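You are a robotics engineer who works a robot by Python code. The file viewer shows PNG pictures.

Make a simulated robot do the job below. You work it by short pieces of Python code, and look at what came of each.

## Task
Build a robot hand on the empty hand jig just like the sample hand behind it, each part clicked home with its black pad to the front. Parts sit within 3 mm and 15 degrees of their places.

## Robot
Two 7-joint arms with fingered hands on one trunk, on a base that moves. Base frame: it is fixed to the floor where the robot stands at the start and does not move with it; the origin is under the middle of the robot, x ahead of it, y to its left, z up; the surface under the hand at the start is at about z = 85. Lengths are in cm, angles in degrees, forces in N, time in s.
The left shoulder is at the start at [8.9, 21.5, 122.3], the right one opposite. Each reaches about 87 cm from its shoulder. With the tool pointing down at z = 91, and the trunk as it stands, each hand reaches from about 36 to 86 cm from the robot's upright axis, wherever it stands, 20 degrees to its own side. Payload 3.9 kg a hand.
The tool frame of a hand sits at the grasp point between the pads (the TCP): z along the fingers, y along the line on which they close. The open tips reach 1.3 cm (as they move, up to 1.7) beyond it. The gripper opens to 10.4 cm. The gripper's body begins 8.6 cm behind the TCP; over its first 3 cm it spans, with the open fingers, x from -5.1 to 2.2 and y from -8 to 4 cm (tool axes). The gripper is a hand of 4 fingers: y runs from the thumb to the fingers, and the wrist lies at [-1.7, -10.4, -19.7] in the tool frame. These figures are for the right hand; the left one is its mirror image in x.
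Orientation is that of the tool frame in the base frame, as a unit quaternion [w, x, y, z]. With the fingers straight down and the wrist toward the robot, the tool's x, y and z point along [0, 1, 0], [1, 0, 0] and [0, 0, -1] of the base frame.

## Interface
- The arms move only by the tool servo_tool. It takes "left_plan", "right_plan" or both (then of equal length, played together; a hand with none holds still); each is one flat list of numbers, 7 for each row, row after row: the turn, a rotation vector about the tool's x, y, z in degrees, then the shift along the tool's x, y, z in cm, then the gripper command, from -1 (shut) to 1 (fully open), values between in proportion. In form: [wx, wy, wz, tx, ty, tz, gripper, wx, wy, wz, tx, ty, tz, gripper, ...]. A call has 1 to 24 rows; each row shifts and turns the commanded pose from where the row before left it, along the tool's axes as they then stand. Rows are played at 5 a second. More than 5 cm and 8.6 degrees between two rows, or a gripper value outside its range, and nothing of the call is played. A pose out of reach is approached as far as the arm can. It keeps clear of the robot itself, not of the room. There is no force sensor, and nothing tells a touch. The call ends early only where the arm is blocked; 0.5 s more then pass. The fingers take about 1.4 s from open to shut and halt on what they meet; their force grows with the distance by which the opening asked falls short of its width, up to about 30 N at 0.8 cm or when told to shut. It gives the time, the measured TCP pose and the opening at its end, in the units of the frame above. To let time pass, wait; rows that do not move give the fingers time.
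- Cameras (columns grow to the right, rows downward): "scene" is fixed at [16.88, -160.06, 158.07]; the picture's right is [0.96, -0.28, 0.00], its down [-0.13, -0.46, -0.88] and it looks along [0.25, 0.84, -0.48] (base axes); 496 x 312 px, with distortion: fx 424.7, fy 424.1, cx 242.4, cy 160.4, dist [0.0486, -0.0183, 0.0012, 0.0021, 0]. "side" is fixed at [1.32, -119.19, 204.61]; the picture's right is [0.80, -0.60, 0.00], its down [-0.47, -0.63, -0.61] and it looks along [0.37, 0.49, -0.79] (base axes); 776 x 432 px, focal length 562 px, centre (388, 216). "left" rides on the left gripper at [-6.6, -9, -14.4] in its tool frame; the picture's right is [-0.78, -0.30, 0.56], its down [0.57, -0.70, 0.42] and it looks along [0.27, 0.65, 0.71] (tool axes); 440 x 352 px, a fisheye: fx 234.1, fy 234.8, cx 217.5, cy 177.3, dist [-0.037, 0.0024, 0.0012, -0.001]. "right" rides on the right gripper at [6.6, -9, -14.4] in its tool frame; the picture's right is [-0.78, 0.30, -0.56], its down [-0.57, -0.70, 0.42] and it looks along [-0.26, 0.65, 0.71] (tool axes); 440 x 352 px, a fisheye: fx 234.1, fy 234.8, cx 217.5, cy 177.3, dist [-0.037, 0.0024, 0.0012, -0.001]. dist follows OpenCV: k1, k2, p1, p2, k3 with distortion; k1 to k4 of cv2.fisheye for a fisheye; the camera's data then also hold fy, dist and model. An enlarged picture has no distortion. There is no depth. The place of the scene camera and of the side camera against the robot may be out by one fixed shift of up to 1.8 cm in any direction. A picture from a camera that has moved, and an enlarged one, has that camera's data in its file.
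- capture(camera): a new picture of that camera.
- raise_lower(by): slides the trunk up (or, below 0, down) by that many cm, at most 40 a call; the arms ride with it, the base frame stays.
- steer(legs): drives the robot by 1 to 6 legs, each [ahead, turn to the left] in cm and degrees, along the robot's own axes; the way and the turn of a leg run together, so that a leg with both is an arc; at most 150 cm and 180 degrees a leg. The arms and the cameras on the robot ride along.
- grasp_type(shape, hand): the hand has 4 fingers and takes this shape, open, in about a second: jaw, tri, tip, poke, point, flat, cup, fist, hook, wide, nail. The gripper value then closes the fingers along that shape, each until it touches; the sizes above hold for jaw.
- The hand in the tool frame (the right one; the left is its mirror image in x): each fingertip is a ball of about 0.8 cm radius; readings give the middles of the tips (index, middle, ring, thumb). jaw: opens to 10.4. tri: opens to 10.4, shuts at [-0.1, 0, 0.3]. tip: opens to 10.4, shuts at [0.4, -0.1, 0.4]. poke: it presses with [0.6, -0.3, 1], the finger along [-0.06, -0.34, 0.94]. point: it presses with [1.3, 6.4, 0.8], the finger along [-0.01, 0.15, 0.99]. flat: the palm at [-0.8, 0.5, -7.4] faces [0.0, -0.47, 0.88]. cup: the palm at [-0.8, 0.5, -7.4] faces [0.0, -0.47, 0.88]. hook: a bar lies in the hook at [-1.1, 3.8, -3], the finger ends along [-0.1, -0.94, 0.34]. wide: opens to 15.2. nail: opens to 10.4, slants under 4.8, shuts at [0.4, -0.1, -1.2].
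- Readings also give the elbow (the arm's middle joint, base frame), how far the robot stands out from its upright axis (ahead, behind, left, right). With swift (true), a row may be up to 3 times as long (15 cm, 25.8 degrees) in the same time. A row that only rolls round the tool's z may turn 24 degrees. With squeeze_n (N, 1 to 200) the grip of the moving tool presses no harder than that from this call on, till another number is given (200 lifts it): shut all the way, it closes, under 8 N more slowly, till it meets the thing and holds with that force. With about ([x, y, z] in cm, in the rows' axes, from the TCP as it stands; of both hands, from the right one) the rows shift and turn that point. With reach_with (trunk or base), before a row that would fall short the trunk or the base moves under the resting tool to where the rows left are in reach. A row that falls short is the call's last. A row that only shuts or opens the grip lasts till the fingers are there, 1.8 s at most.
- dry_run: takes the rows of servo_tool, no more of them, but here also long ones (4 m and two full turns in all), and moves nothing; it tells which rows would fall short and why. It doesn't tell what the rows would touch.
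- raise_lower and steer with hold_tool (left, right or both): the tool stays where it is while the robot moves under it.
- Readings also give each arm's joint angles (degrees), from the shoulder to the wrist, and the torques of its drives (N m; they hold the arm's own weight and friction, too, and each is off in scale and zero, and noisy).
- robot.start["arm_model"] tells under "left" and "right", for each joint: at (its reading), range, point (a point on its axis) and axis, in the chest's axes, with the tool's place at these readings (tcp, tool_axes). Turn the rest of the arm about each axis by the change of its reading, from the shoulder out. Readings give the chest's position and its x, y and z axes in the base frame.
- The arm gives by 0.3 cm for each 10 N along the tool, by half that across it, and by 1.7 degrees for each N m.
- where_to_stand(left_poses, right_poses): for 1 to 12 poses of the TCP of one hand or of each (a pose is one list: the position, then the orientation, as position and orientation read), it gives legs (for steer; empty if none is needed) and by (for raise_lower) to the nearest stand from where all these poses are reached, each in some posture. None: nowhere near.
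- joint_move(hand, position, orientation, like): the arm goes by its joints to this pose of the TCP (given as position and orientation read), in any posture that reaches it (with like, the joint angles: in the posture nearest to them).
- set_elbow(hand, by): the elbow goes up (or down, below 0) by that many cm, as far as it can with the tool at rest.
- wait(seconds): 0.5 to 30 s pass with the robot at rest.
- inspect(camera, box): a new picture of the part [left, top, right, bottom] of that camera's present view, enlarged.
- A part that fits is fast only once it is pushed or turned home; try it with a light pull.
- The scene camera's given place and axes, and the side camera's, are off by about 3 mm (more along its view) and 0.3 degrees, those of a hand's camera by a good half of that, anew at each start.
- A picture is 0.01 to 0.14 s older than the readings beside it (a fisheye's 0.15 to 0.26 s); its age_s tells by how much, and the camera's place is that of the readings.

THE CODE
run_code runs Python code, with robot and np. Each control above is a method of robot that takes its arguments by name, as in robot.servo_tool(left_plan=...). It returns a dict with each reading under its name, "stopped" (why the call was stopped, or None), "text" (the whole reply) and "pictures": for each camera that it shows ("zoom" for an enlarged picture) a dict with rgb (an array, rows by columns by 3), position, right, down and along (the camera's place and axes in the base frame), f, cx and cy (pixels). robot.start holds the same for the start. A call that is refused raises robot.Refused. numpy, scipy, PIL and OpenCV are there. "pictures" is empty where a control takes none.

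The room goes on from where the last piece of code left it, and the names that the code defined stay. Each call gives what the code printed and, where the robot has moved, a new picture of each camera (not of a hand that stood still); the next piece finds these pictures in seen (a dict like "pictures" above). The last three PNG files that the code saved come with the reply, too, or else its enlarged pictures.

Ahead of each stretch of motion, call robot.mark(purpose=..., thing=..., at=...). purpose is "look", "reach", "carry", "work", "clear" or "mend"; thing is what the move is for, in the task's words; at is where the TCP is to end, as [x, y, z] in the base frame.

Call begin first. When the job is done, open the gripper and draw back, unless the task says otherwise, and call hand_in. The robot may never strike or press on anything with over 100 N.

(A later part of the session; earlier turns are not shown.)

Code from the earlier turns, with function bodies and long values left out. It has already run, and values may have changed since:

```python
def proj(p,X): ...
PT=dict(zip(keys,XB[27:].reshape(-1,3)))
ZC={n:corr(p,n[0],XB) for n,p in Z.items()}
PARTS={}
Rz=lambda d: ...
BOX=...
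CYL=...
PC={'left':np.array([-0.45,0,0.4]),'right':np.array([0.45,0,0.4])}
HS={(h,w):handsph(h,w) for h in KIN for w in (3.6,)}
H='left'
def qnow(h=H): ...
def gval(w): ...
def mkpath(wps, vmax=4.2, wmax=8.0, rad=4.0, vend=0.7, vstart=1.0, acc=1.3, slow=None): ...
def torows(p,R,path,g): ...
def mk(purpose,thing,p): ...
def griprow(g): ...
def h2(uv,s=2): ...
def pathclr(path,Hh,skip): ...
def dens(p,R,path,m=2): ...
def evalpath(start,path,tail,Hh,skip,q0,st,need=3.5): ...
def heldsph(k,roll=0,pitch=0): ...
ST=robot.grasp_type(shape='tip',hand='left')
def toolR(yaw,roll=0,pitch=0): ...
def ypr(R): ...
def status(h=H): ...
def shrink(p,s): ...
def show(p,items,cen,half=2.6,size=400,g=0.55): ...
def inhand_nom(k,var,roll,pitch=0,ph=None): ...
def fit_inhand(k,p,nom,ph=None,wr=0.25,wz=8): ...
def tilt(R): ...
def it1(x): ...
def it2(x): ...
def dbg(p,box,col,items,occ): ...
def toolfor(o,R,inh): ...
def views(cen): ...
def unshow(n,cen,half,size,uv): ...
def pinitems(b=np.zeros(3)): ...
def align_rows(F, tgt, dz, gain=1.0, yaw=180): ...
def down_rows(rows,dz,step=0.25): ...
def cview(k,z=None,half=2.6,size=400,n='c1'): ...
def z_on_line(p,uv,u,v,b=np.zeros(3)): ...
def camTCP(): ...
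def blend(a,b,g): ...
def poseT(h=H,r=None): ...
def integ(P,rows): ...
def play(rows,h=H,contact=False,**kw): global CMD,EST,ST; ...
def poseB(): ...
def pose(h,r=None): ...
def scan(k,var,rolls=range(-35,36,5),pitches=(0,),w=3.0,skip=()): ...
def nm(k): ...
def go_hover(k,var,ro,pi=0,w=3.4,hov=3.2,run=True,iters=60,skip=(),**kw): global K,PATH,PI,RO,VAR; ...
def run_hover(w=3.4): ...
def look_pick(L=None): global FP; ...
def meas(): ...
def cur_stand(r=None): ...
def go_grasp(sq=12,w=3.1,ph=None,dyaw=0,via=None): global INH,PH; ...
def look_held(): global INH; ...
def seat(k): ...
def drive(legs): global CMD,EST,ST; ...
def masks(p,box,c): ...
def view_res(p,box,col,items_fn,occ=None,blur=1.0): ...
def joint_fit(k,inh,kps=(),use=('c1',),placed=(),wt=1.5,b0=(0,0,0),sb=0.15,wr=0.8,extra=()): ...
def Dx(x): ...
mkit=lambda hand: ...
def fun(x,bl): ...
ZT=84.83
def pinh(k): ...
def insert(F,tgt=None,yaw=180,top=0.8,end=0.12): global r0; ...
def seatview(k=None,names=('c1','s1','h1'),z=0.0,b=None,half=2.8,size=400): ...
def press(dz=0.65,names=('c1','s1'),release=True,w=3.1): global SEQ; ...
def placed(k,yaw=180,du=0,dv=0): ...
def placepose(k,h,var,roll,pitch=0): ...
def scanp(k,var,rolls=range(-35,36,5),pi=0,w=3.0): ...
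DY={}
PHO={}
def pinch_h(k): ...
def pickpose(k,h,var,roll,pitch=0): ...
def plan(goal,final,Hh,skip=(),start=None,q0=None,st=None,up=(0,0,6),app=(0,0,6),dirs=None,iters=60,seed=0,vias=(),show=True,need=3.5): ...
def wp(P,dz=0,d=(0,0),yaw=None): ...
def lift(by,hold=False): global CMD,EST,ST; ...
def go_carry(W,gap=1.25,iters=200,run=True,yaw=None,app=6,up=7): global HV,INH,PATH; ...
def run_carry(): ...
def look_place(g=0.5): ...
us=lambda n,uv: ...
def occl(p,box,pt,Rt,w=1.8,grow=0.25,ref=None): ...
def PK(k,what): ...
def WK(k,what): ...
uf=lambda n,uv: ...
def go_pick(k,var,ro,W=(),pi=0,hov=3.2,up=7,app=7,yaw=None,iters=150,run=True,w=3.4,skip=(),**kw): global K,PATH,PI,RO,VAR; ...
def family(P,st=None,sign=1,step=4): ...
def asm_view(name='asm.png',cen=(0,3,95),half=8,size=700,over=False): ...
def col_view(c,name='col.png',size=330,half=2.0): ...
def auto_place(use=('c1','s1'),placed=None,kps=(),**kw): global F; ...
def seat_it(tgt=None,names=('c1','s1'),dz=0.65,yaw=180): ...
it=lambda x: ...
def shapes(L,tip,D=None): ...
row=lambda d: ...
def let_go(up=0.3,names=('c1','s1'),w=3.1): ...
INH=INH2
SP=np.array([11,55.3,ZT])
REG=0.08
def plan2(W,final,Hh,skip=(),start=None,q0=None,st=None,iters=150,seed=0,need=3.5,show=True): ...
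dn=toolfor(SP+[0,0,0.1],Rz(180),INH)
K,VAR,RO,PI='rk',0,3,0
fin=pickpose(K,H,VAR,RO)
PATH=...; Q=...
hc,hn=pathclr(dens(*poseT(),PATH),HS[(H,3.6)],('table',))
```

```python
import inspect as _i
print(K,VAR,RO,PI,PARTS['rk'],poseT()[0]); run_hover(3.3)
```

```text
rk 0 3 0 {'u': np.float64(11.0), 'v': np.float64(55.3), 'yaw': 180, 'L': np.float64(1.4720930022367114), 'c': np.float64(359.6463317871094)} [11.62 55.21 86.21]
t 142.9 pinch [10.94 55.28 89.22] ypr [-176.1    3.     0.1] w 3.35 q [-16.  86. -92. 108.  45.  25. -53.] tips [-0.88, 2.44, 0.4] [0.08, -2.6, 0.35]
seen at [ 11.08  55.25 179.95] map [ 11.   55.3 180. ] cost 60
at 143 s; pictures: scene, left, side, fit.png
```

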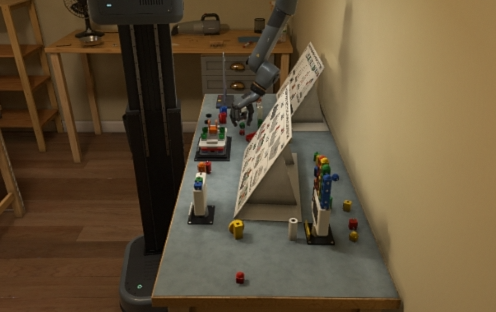

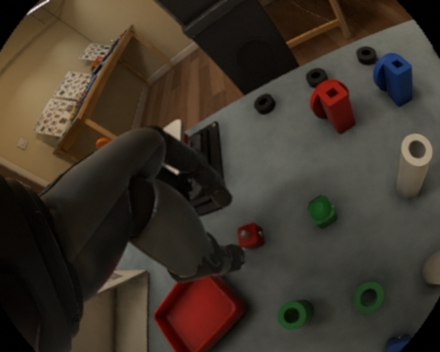

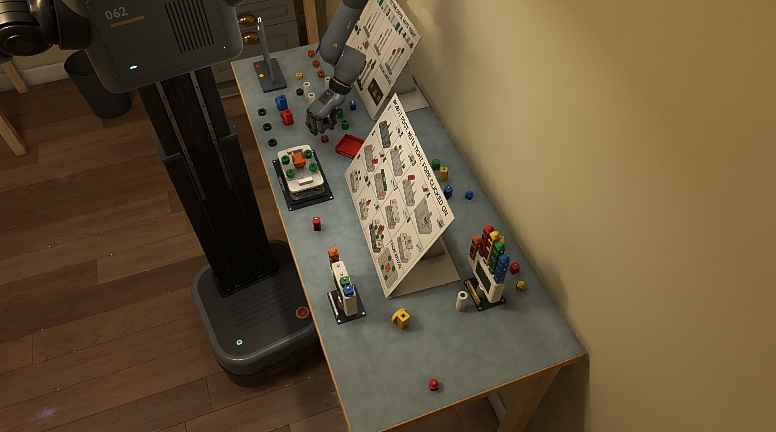

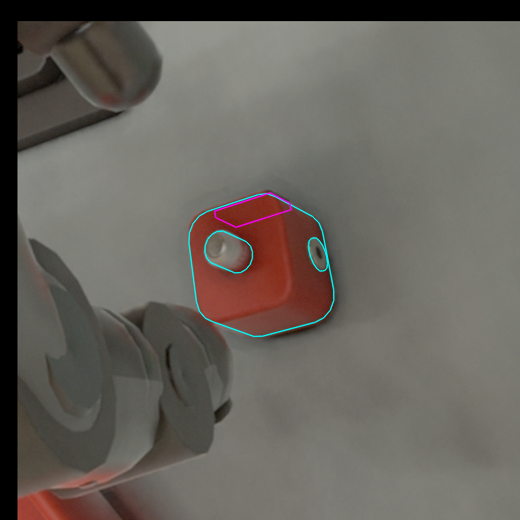

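```python
go_grasp(dyaw=4)
```

```text
rows 4 ik True arm 6.8 board2 self 18.7 hand 1.9 footp @3 jm 38 q [-13.  79. -94. 100.  44.  26. -49.]
t 145.3 pinch [11.02 55.25 85.84] ypr [-176.1    3.     0. ] w 2.01 q [-14.  80. -93. 100.  44.  26. -50.] tips [-0.77, 1.45, 0.43] [0.15, -1.74, 0.19]
in hand: shift [0.05 0.09 0.14] yaw,tilt [-179.5   -1.3    0.1] was [180.  -0.  -0.] cost 38
at 145 s; pictures: scene, left, side, fit.png
```

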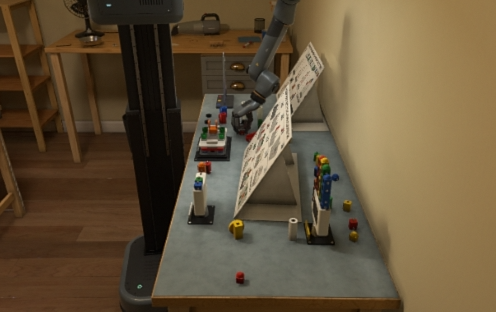

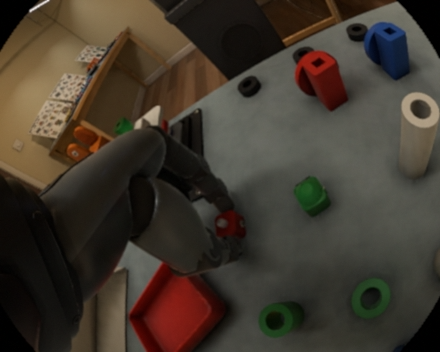

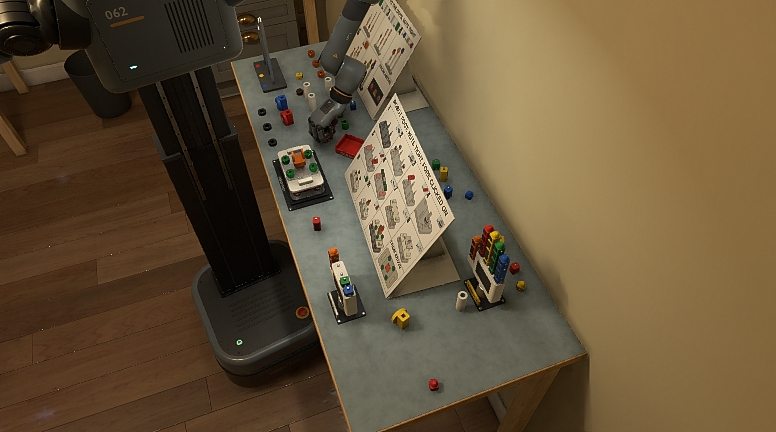

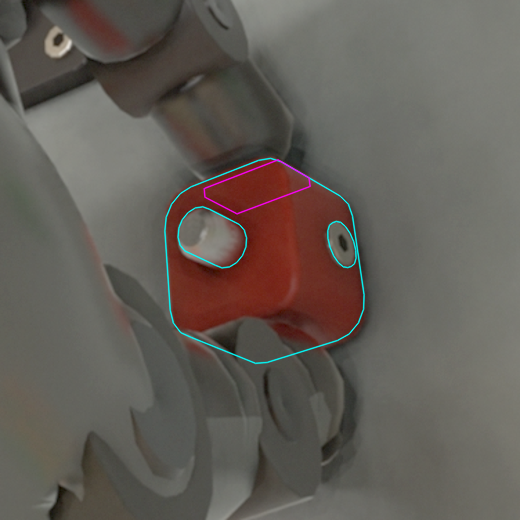

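```python
Q=go_carry([(6,45,104,175,3,0),(1,28,104,178,3,0)],up=9,app=5,yaw=180,run=False)
print(np.round(Q[::3]))
```

```text
cost 6.3 rows 18 ik True hand 0.5 pin_r (short 0.0) arm 4.6 board1 (end 5.6) self 18.4 jm 14 dq 19 qend [  55.   61. -104.   85.  -27.   24.   72.]
[[11, 55, 96, -172, 3, -1], [10, 44, 100, 158, 7, -5], [2, 28, 104, 178, 6, -2], [-1, 4, 101, 183, 3, -1]]
[[ -14.   81.  -93.  101.   44.   26.  -50.]
 [ -17.   88.  -91.  110.   45.   26.  -52.]
 [ -17.   98.  -92.  120.   41.   26.  -51.]
 [  -9.  103.  -94.  122.   20.   24.  -35.]
 [   0.  105.  -95.  122.   -4.   26.  -13.]
 [   7.  105.  -93.  125.  -14.   24.    3.]
 [  13.  103.  -91.  129.  -17.   16.   19.]
 [  27.   98.  -96.  128.  -29.   12.   44.]
 [  44.   88. -104.  119.  -35.   13.   62.]
 [  53.   78. -106.  108.  -34.   16.   71.]
 [  58.   68. -106.   96.  -30.   21.   75.]
 [  57.   62. -105.   87.  -27.   23.   74.]
 [  55.   61. -104.   85.  -27.   24.   72.]]
at 145 s; pictures: none, as the robot has not moved
```

```python
run_carry(); look_place()
```

```text
t 149.3 pinch [-0.06  3.63 98.53] ypr [-176.7    2.7   -1.4] w 1.97 q [  58.   61. -107.   85.  -21.   23.   68.] tips [-0.77, 1.45, 0.43] [0.06, -1.63, 0.17]
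at 149 s; pictures: scene, left, side, h1.png, fit.png
```

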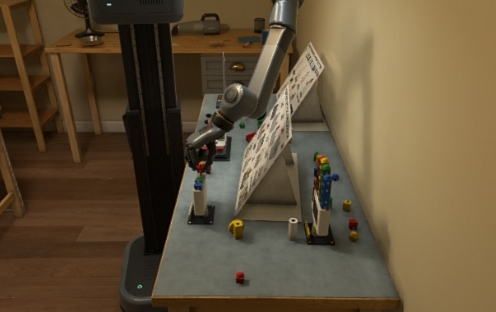

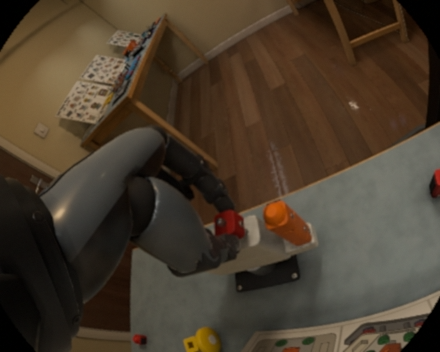

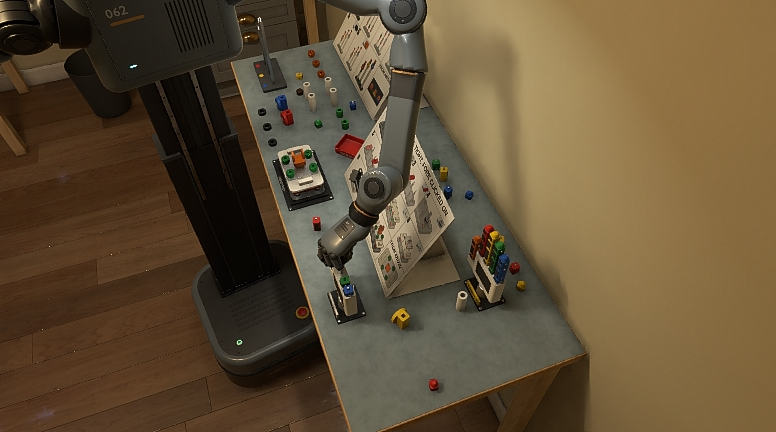

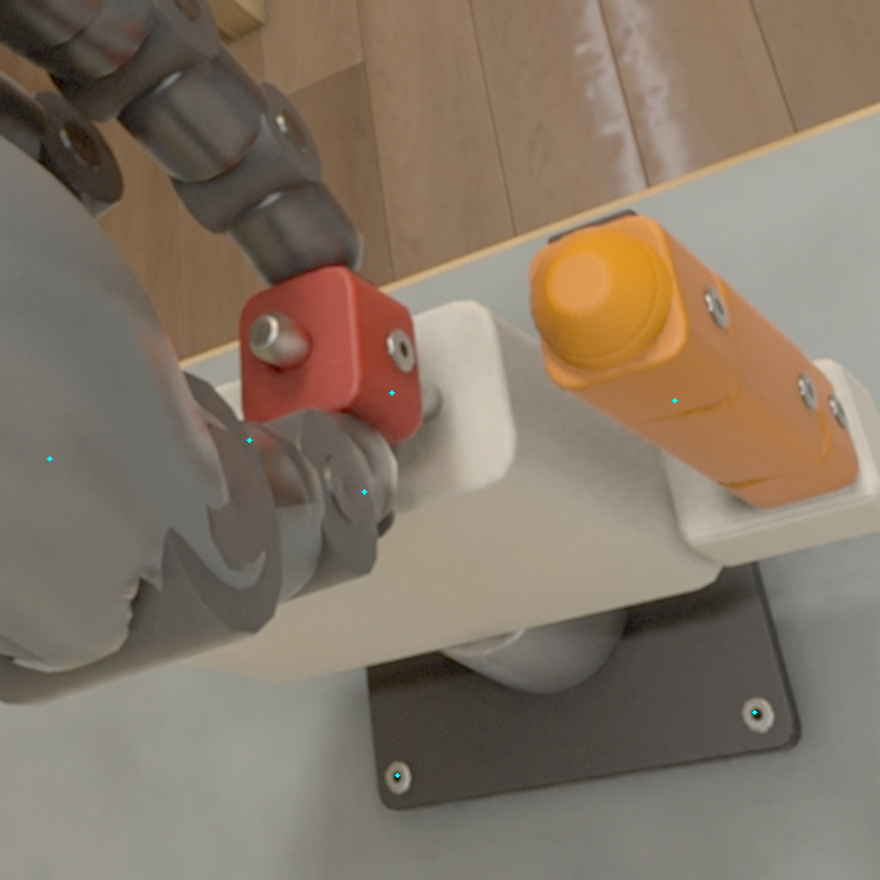

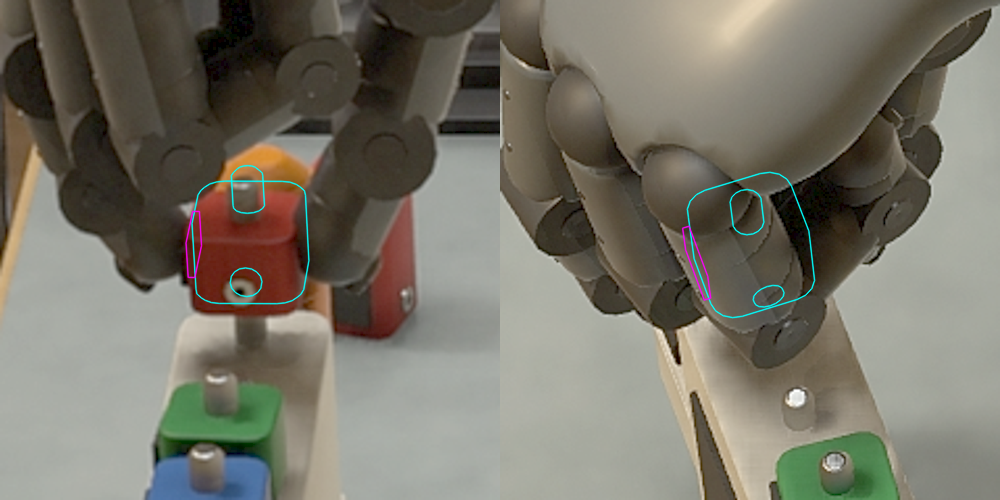

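```python
print({j:proj(ZC['h1'],PT[j])[0]*2 for j in('jig_fl','jig_bl','jig_br','jig_fr')})
```

```text
{'jig_fl': array([673.88, 399.7 ]), 'jig_bl': array([753.76, 711.35]), 'jig_br': array([396.49, 774.35]), 'jig_fr': array([363.47, 490.94])}
at 149 s; pictures: none, as the robot has not moved
```

```python
F=joint_fit(K,INH,kps=[('h1',PT['jig_bl'],h2((758,715))),('h1',PT['jig_br'],h2((398,777))),('h1',PK(K,'top'),h2((264,330))),('h1',PK(K,'rivL'),h2((401,350))),
 ('h1',WK('ot','rivL'),h2((715,307))),('h1',WK('ol','rivL'),h2((807,390))),
 ('c1',PK(K,'top'),us('c1',(243,185))),('c1',PK(K,'rivR'),us('c1',(238,291))),('c1',WK('gk','top'),us('c1',(219,377))),('c1',WK('bk','top'),us('c1',(206,453)))],use=('c1',),placed=['o'])
```

```text
part-seat [-0.08 -0.24  1.12] yaw,tilt u,v [178.4   0.2   1.1] bias [0.07 0.15 0.2 ] inhand shift [-0.02 -0.05  0.09] cost 2096 kp res [[0.8, -0.8], [0.3, -0.1], [-0.4, 0.3], [1.2, -0.4], [0.9, 0.4], [0.4, -1.8], [-0.9, -1.6], [-0.0, 0.7], [0.3, -1.4], [0.1, -1.7]]
at 149 s; pictures: fit.png
```

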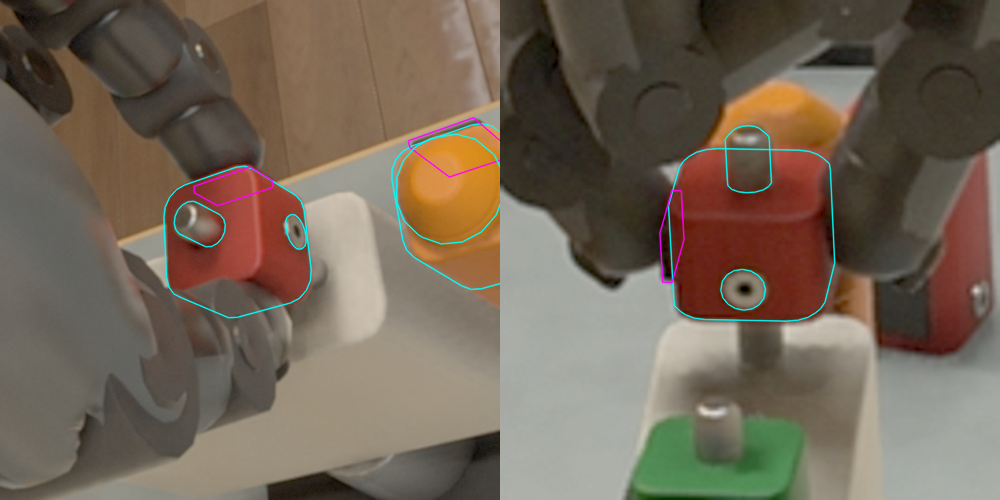

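```python
seat_it(names=('c1','h1'))
```

```text
hand at seat (np.float64(0.33023050297891854), 'palm')
t 150.6 pinch [ 0.02  3.85 97.53] ypr [-175.     1.6   -1.1] w 1.97 q [  57.   60. -108.   84.  -20.   22.   69.] tips [-0.77, 1.45, 0.43] [0.06, -1.63, 0.17]
force [-0.48 -0.48 -1.39]
press force [-1.32 -0.4  -9.43] [-0.82, 1.44, 0.25] [0.02, -1.6, 0.13]
t 153.2 pinch [ 0.05  3.83 97.15] ypr [-175.     1.7   -1.1] w 3.17 q [  56.   59. -107.   84.  -20.   22.   68.] tips [-0.93, 2.19, 0.41] [0.04, -2.16, 0.2]
at 153 s; pictures: scene, left, side, fit.png
```

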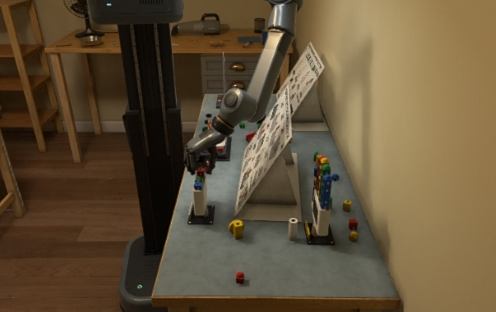

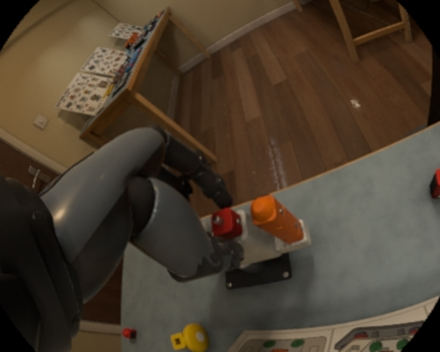

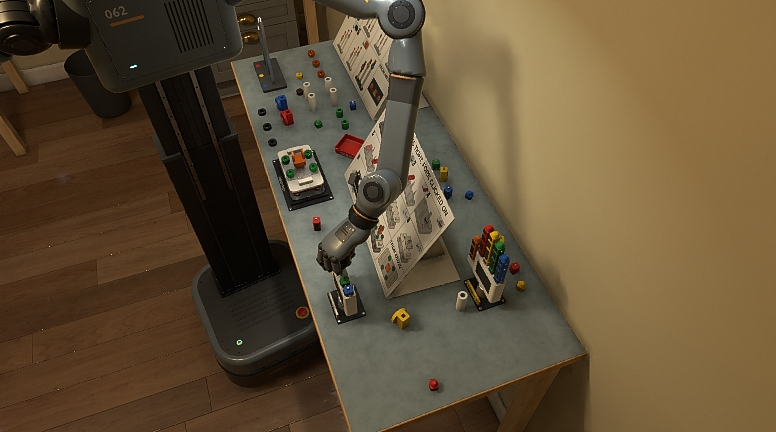

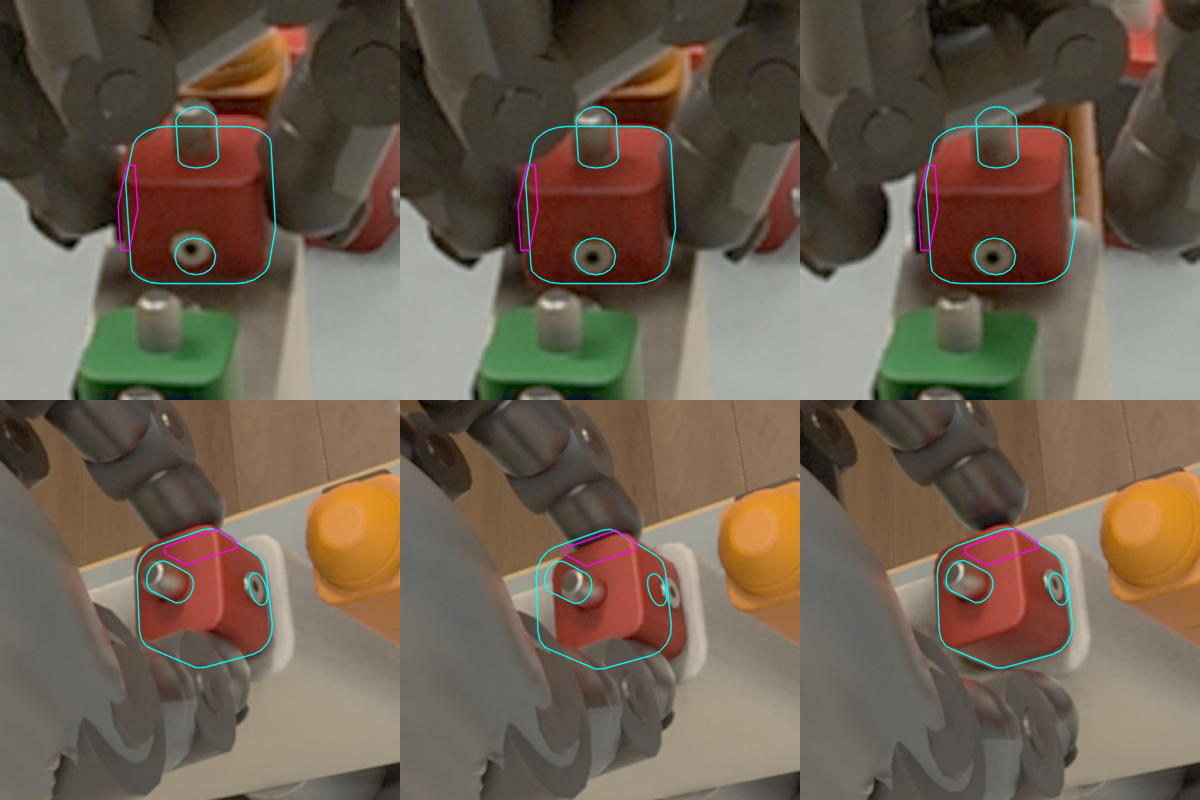

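```python
placed('rk',179)
DY['yk']=4
scan('yk',2,[0,5,-5],[0,8,-8]); scan('yk',0,[0,5,-5],[0])
print(pickpose('yk',H,2,0,0))
```

```text
(k, var, rolls=range(-35, 36, 5), pitches=(0,), w=3.0, skip=())
yk v2 yaw 166 p0: 0:1.1pbase 5:1.2pbase -5:1.1pbase
yk v2 yaw 166 p8: 0:0.8pbase 5:0.8pbase -5:0.7pbase
yk v2 yaw 166 p-8: 0:1.5pbase 5:1.5pbase -5:1.5pbase
yk v0 yaw -14 p0: 0:-4.2posts 5:-4.5posts -5:-4.0posts
(array([11.54, 86.05, 86.16]), array([[ 0.04, -1.  ,  0.  ],
       [-1.  , -0.04,  0.  ],
       [ 0.  ,  0.  , -1.  ]]))
at 153 s; pictures: none, as the robot has not moved
```

```python
Q=go_pick('yk',2,0,[(3,28,104,178,2,0),(8,48,103,172,0,0),(11,70,99,170,0,0)],pi=-4,up=6,app=7,yaw=170,run=False)
print(np.round(Q[::3])); print(BOX.keys(),CYL.keys())
```

```text
cost 7.9 rows 22 ik True hand 0.8 col_r (short 0.0) arm 4.0 board1 (end 6.8) self 18.6 jm 15 dq 18 qend [ -27.   48. -126.   43.   54.   62.  -61.]
[[0, 4, 100, -176, 2, -1], [6, 25, 101, 177, 3, -3], [10, 49, 103, 163, 1, -1], [15, 69, 98, 170, 1, -1], [11, 87, 92, 168, 0, -4]]
[[  58.   60. -108.   85.  -20.   22.   69.]
 [  60.   65. -109.   91.  -22.   22.   71.]
 [  54.   76. -108.  102.  -25.   21.   64.]
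 [  45.   86. -105.  110.  -25.   20.   54.]
 [  36.   94. -103.  117.  -24.   21.   42.]
 [  28.  102. -103.  123.  -22.   21.   30.]
 [  20.  108. -105.  127.  -19.   21.   15.]
 [  14.  112. -110.  129.  -12.   20.   -4.]
 [  11.  111. -118.  128.    6.   20.  -30.]
 [   6.  107. -122.  122.   24.   25.  -51.]
 [  -0.   99. -124.  112.   36.   34.  -63.]
 [  -8.   89. -124.  100.   43.   42.  -70.]
 [ -15.   78. -124.   88.   49.   47.  -74.]
 [ -23.   66. -124.   71.   52.   54.  -74.]
 [ -25.   58. -125.   59.   53.   58.  -68.]
 [ -26.   51. -125.   48.   54.   60.  -63.]]
dict_keys(['board1', 'board2', 'sample', 'sthumb', 'sjig', 'foot', 'fork', 'tray', 'posts', 'pbase', 'base1', 'base2', 'jig', 'palm', 'tblock', 'pin_o', 'pin_r', 'pin_y', 'pin_g', 'pin_b', 'sfing', 'sblue', 'col_g', 'col_o', 'col_b', 'footp', 'col_r']) dict_keys(['t1', 't2', 'w1', 'w2', 'w3', 'w4', 'gA', 'gB', 'yp', 'bp', 'rp', 'br', 'o1', 'o2', 'o3', 'ring0', 'ring1', 'ring2'])
at 153 s; pictures: none, as the robot has not moved
```

```python
run_hover(3.3)
```

```text
t 158.1 pinch [11.55 86.48 88.92] ypr [170.5   0.2  -4. ] w 3.47 q [ -26.   56. -123.   56.   52.   58.  -66.] tips [-0.93, 2.32, 0.37] [0.03, -2.55, 0.26]
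seen at [ 11.72  86.72 -14.02] map [ 11.55  86.5  -13.59] cost 104
at 158 s; pictures: scene, left, side, fit.png
```

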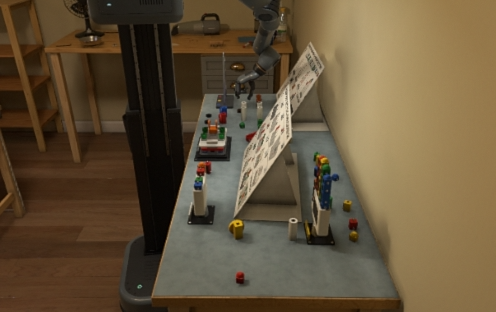

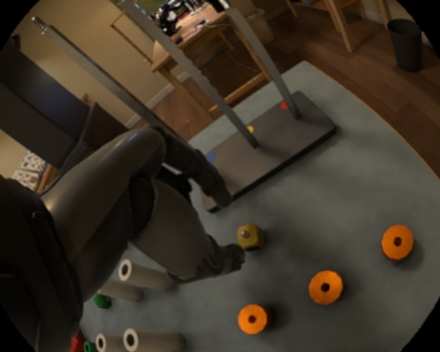

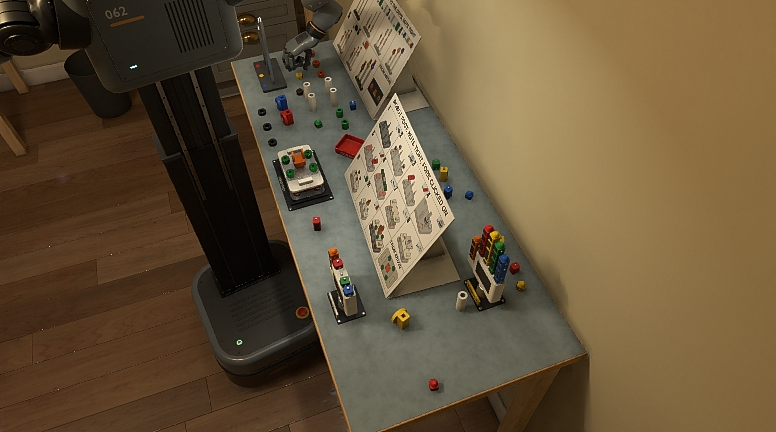

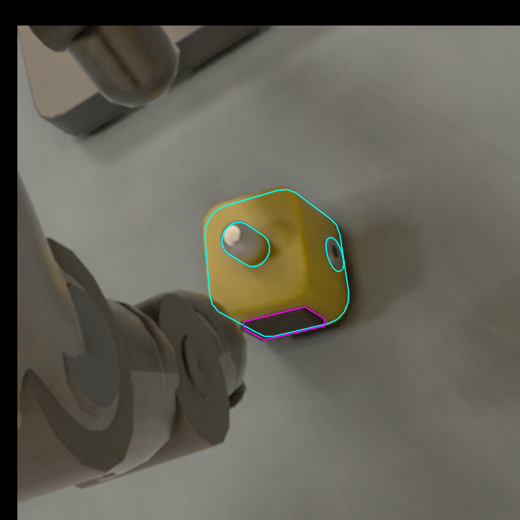

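```python
PHO['yk']=1.0; go_grasp(dyaw=4)
```

```text
rows 3 ik True arm 6.8 board2 self 22.4 hand 1.5 pbase @2 jm 23 q [ -28.   48. -124.   41.   53.   62.  -60.]
t 160.4 pinch [11.77 86.73 85.87] ypr [170.   -0.1  -4. ] w 1.41 q [ -28.   48. -124.   42.   52.   61.  -60.] tips [-0.87, 1.41, 0.5] [0.24, -1.7, 0.31]
in hand: shift [ 0.02 -0.12  0.13] yaw,tilt [-16.8  -0.5   0.9] was [-14.  -0.  -0.] cost 43
at 160 s; pictures: scene, left, side, fit.png
```

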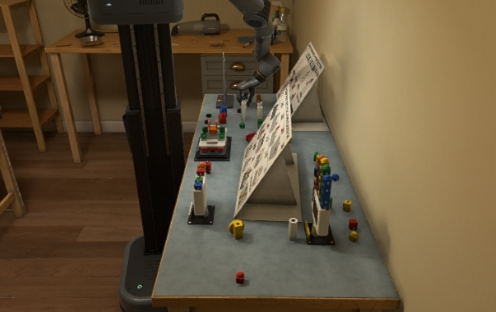

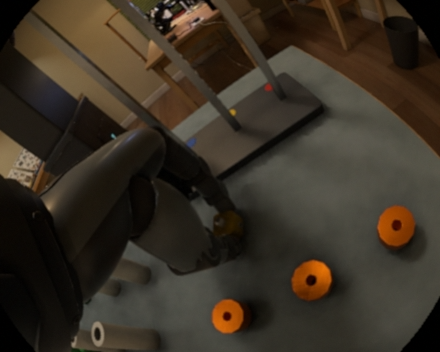

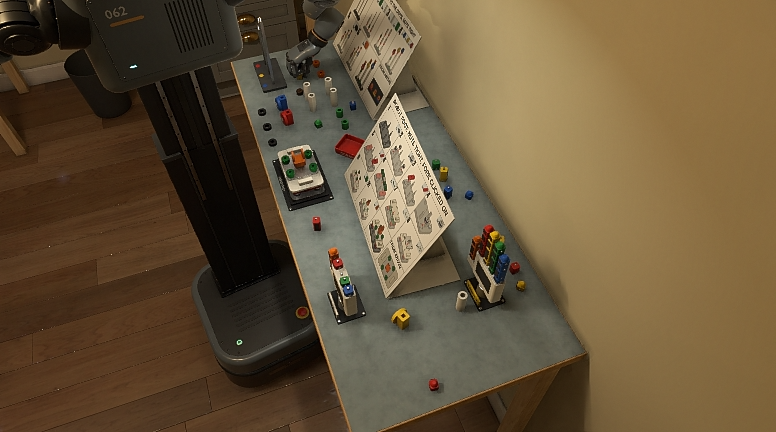

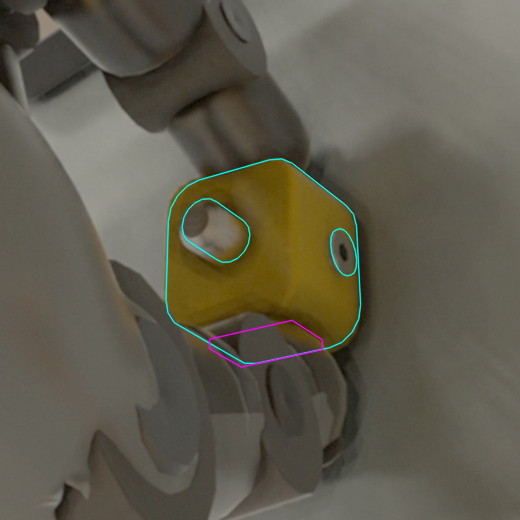

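```python
Q=go_carry([(13,70,100,140,0,-2),(12,48,103,85,0,0),(5,25,104,30,0,-2)],up=9,app=5,yaw=0,run=False)
print(np.round(Q[::3]))
```

```text
cost 10.5 rows 30 ik True hand 0.5 col_g (short 0.0) arm 6.0 board1 (end 6.8) self 11.7 jm 14 dq 20 qend [  71.   25. -103.   63. -108.   91.  -19.]
[[12, 86, 91, 169, 0, -4], [14, 67, 101, 168, -2, -6], [12, 47, 103, 78, -1, 1], [6, 25, 103, 40, 5, -2], [0, 1, 101, 3, -2, -4]]
[[ -27.   51. -123.   47.   52.   60.  -62.]
 [ -25.   61. -122.   64.   50.   55.  -69.]
 [ -18.   76. -122.   85.   46.   47.  -71.]
 [  -8.   88. -125.   99.   39.   40.  -66.]
 [   1.   98. -127.  109.   27.   35.  -56.]
 [   9.  104. -129.  115.   10.   29.  -44.]
 [  16.  107. -130.  117.  -13.   23.  -29.]
 [  23.  108. -129.  117.  -43.   24.   -6.]
 [  30.  108. -126.  119.  -69.   29.   15.]
 [  35.  106. -123.  123.  -87.   36.   28.]
 [  39.  103. -120.  126.  -99.   44.   36.]
 [  43.   99. -118.  129. -107.   53.   39.]
 [  47.   92. -114.  129. -108.   62.   38.]
 [  53.   81. -110.  125. -104.   72.   34.]
 [  58.   70. -107.  117.  -99.   80.   25.]
 [  63.   60. -104.  108.  -97.   86.   16.]
 [  67.   51. -103.   98.  -99.   91.    7.]
 [  70.   42. -103.   88. -102.   93.   -2.]
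 [  73.   33. -103.   76. -106.   93.  -13.]
 [  72.   27. -103.   66. -108.   91.  -19.]
 [  71.   25. -103.   63. -108.   91.  -19.]]
at 160 s; pictures: none, as the robot has not moved
```

```python
run_carry(); look_place()
```

```text
t 167.6 pinch [-0.18  1.14 98.53] ypr [ 6.9 -1.  -4.8] w 1.25 q [  67.   26.  -98.   64. -114.   94.  -20.] tips [-0.87, 1.41, 0.5] [0.01, -1.7, 0.33]
at 168 s; pictures: scene, left, side, h1.png, fit.png
```

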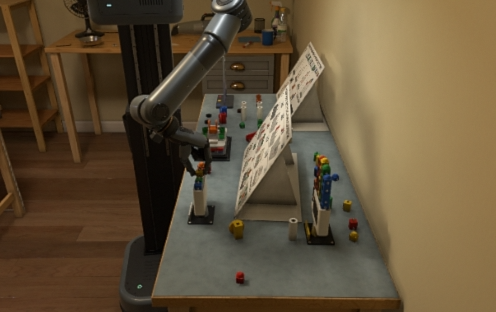

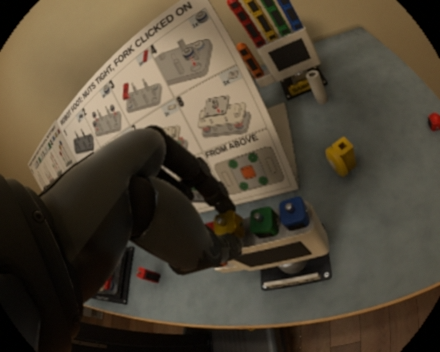

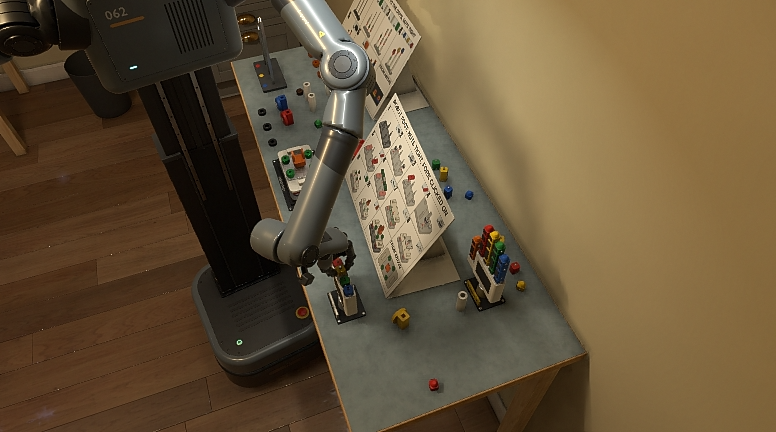

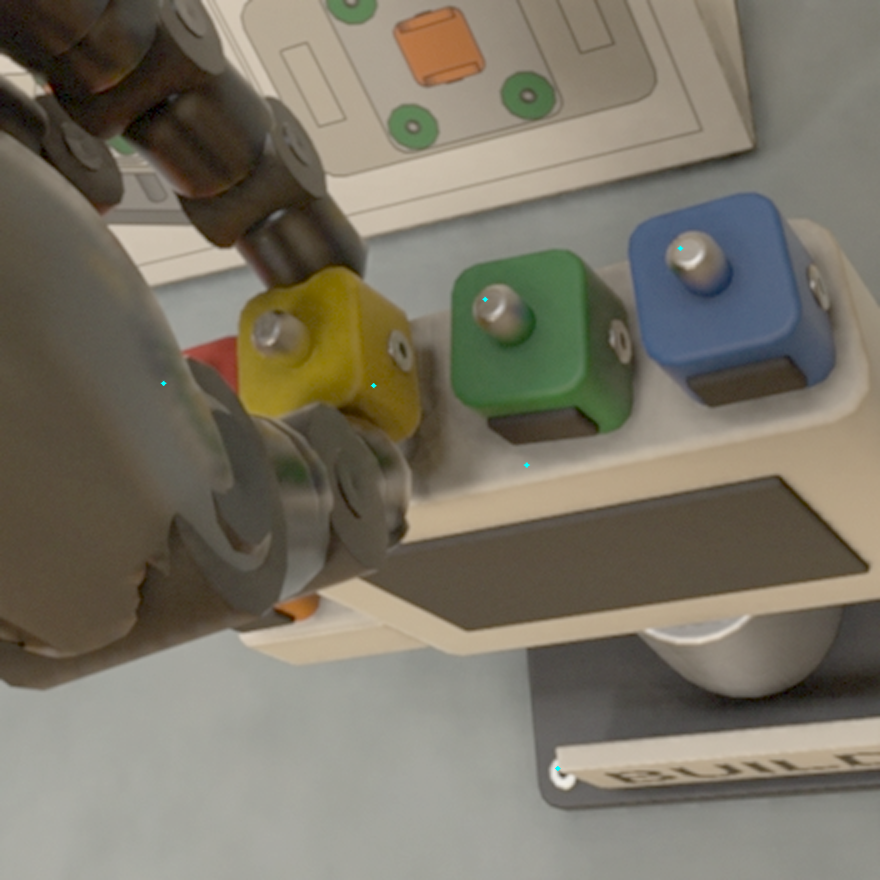

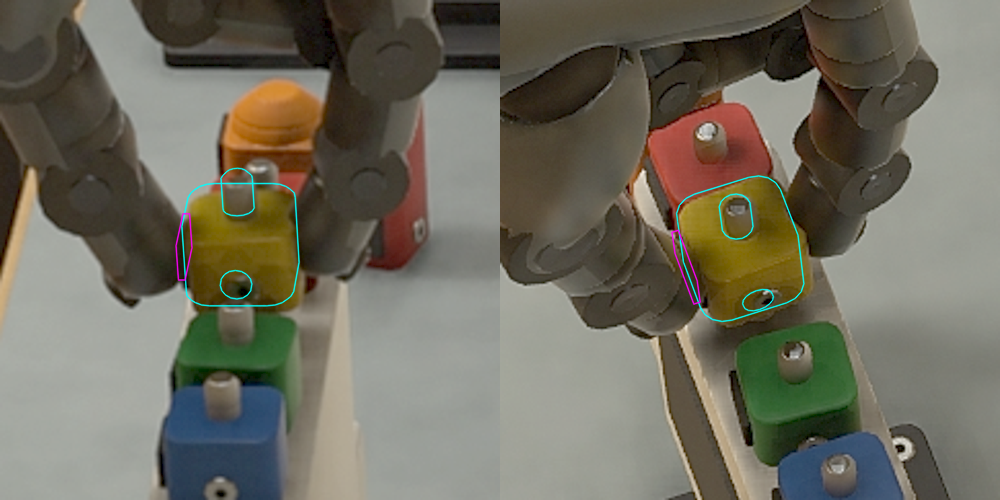

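```python
F=joint_fit(K,INH,kps=[('h1',WK('gk','top'),h2((490,304))),('h1',WK('bk','top'),h2((685,253))),('h1',WK('gk','rivR'),h2((619,341))),('h1',WK('bk','rivR'),h2((818,287))),('h1',PK(K,'top'),h2((268,329))),('h1',PK(K,'rivR'),h2((400,349))),
 ('c1',PK(K,'top'),us('c1',(237,182))),('c1',PK(K,'rivR'),us('c1',(242,291))),('c1',WK('bk','top'),us('c1',(222,382))),
 ('s1',PK(K,'top'),us('s1',(237,209))),('s1',PK(K,'rivR'),us('s1',(262,300))),('s1',WK('gk','top'),us('s1',(294,352))),('s1',WK('rk','top'),us('s1',(208,131)))],use=('c1','s1'),placed=['g','b'])
```

```text
part-seat [-0.11  0.02  1.08] yaw,tilt u,v [-175.7   -1.6   -0.3] bias [-0.11 -0.08  0.1 ] inhand shift [-0.05 -0.09 -0.01] cost 3044 kp res [[-1.0, -0.5], [-0.2, -1.3], [0.2, 0.8], [-0.9, 0.5], [0.1, -0.2], [2.0, 1.3], [0.2, -1.1], [0.7, -0.2], [0.0, -2.0], [-0.4, -0.6], [2.0, 0.9], [-1.2, -0.8], [0.2, -0.9]]
at 168 s; pictures: fit.png
```

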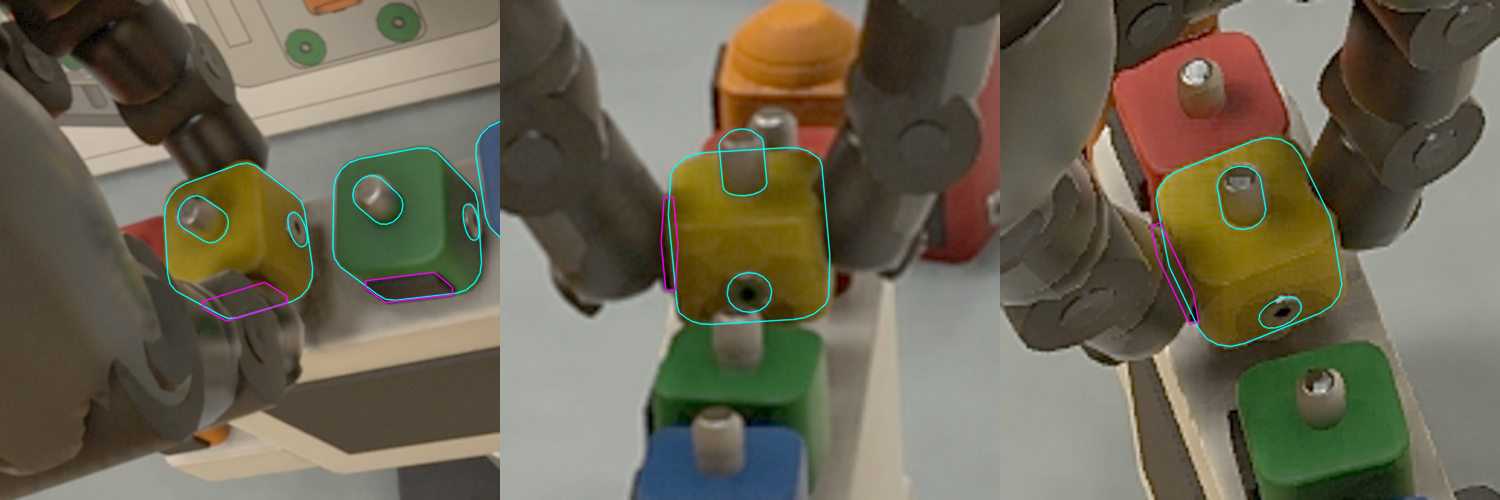

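```python
seat_it(names=('c1','s1'))
```

```text
hand at seat (np.float64(0.369581409099325), 'palm')
t 168.8 pinch [-0.05  1.12 97.56] ypr [ 2.6 -1.1 -3.2] w 1.25 q [  67.   27.  -98.   65. -115.   91.  -22.] tips [-0.76, 1.27, 0.39] [0.02, -1.78, 0.33]
force [-0.62  0.31 -3.65]
resistance: not pressing
at 169 s; pictures: scene, left, side, fit.png
```

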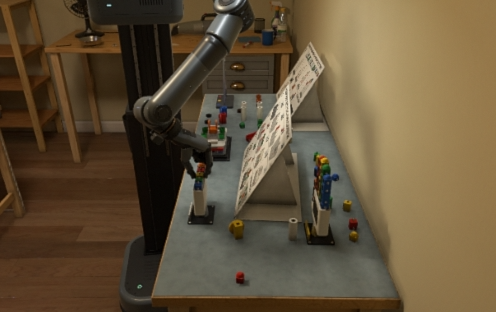

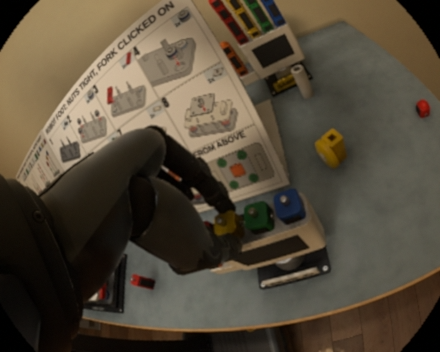

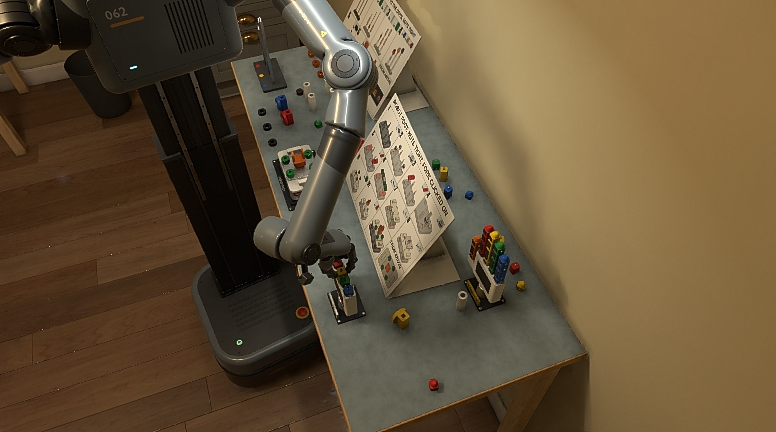

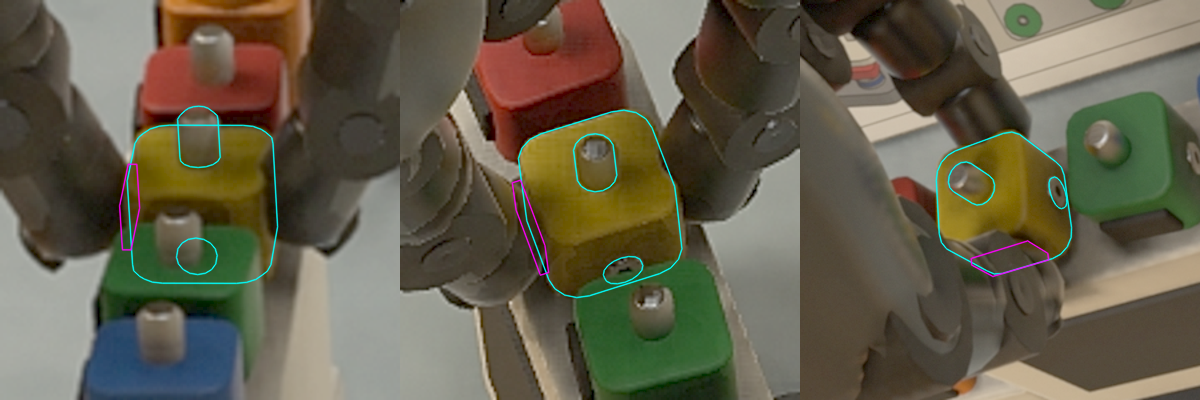

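```python
r0=ST; press(0.6)
```

```text
press force [ 0.93  1.62 -6.33] [-0.76, 1.27, 0.39] [-0.07, -1.71, 0.25]
t 171.5 pinch [-0.02  1.15 97.23] ypr [ 2.7 -1.  -3.1] w 2.87 q [  66.   27.  -98.   65. -115.   90.  -22.] tips [-0.85, 2.24, 0.46] [-0.02, -2.49, 0.27]
at 172 s; pictures: scene, left, side, fit.png
```

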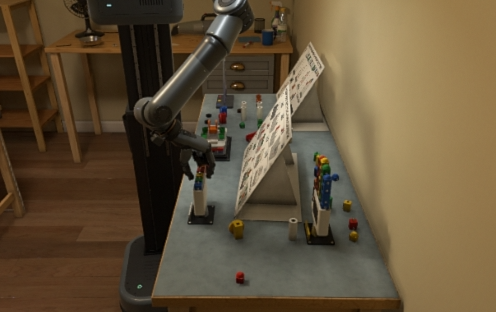

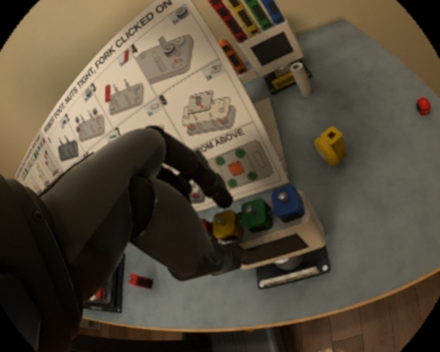

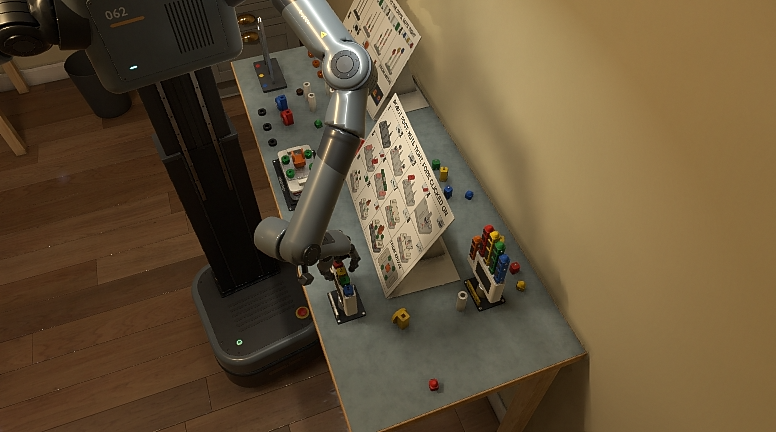

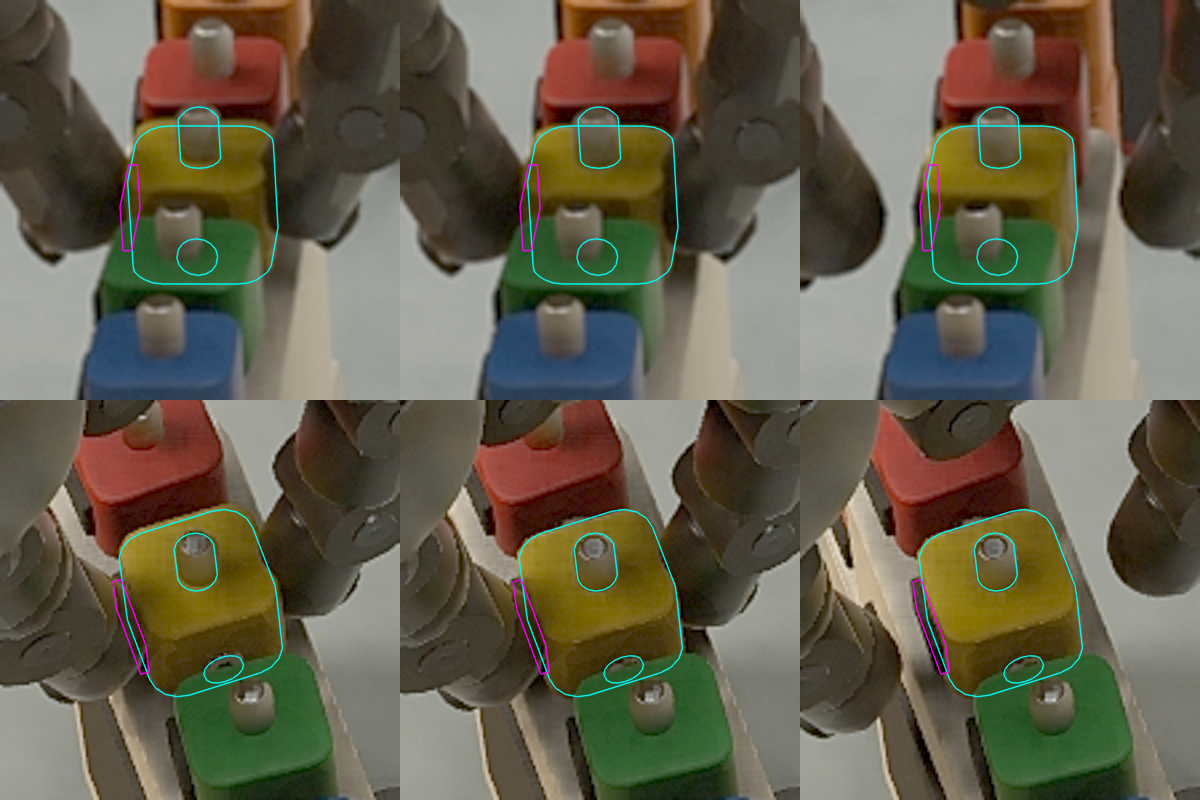

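```python
placed('yk',180)
DY['rl']=4; print(pinch_h('rl')); scan('rl',2,[0,5,-5],[0]); scanp('rl',2,[0,5,-5])
Q=go_pick('rl',2,0,[(0,12,104,35,0,0)],up=5,app=8,yaw=79,run=False); print(np.round(Q[::3]))
```

```text
2.9400000000000004
rl v2 yaw 75 p0: 0:4.4footp 5:4.4footp -5:4.4footp
rl place v2: 0:2.7col_y 5:2.7col_y -5:2.7col_y
cost 4.9 rows 14 ik True hand 0.8 col_y (short 0.0) arm 4.2 pin_o (end 4.2) self 22.4 jm 16 dq 8 qend [ 38.  43. -90.  77. -95.  74.  34.]
[[0, 1, 102, 3, -1, -3], [0, 12, 104, 35, 0, 0], [0, 24, 96, 79, 0, 0]]
[[  67.   28.  -98.   66. -115.   91.  -22.]
 [  70.   32.  -97.   73. -113.   94.  -20.]
 [  68.   36.  -95.   79. -109.   98.  -11.]
 [  65.   41.  -93.   85. -104.   99.    1.]
 [  61.   44.  -91.   89. -100.   97.   12.]
 [  56.   47.  -90.   91.  -97.   94.   22.]
 [  51.   49.  -89.   92.  -95.   89.   30.]
 [  45.   52.  -88.   93.  -94.   82.   38.]
 [  41.   50.  -89.   89.  -94.   77.   39.]
 [  40.   47.  -89.   84.  -95.   76.   37.]
 [  38.   43.  -90.   77.  -95.   74.   34.]]
at 172 s; pictures: none, as the robot has not moved
```

```python
run_hover(3.4)
```

```text
t 174.8 pinch [-0.03 24.27 90.85] ypr [79.  -0.1 -0. ] w 3.1 q [ 40.  47. -90.  84. -95.  76.  37.] tips [-0.94, 2.34, 0.5] [0.07, -2.67, 0.29]
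seen at [  -0.19   24.42 -108.94] map [  -0.1    24.4  -105.11] cost 68
at 175 s; pictures: scene, left, side, fit.png
```

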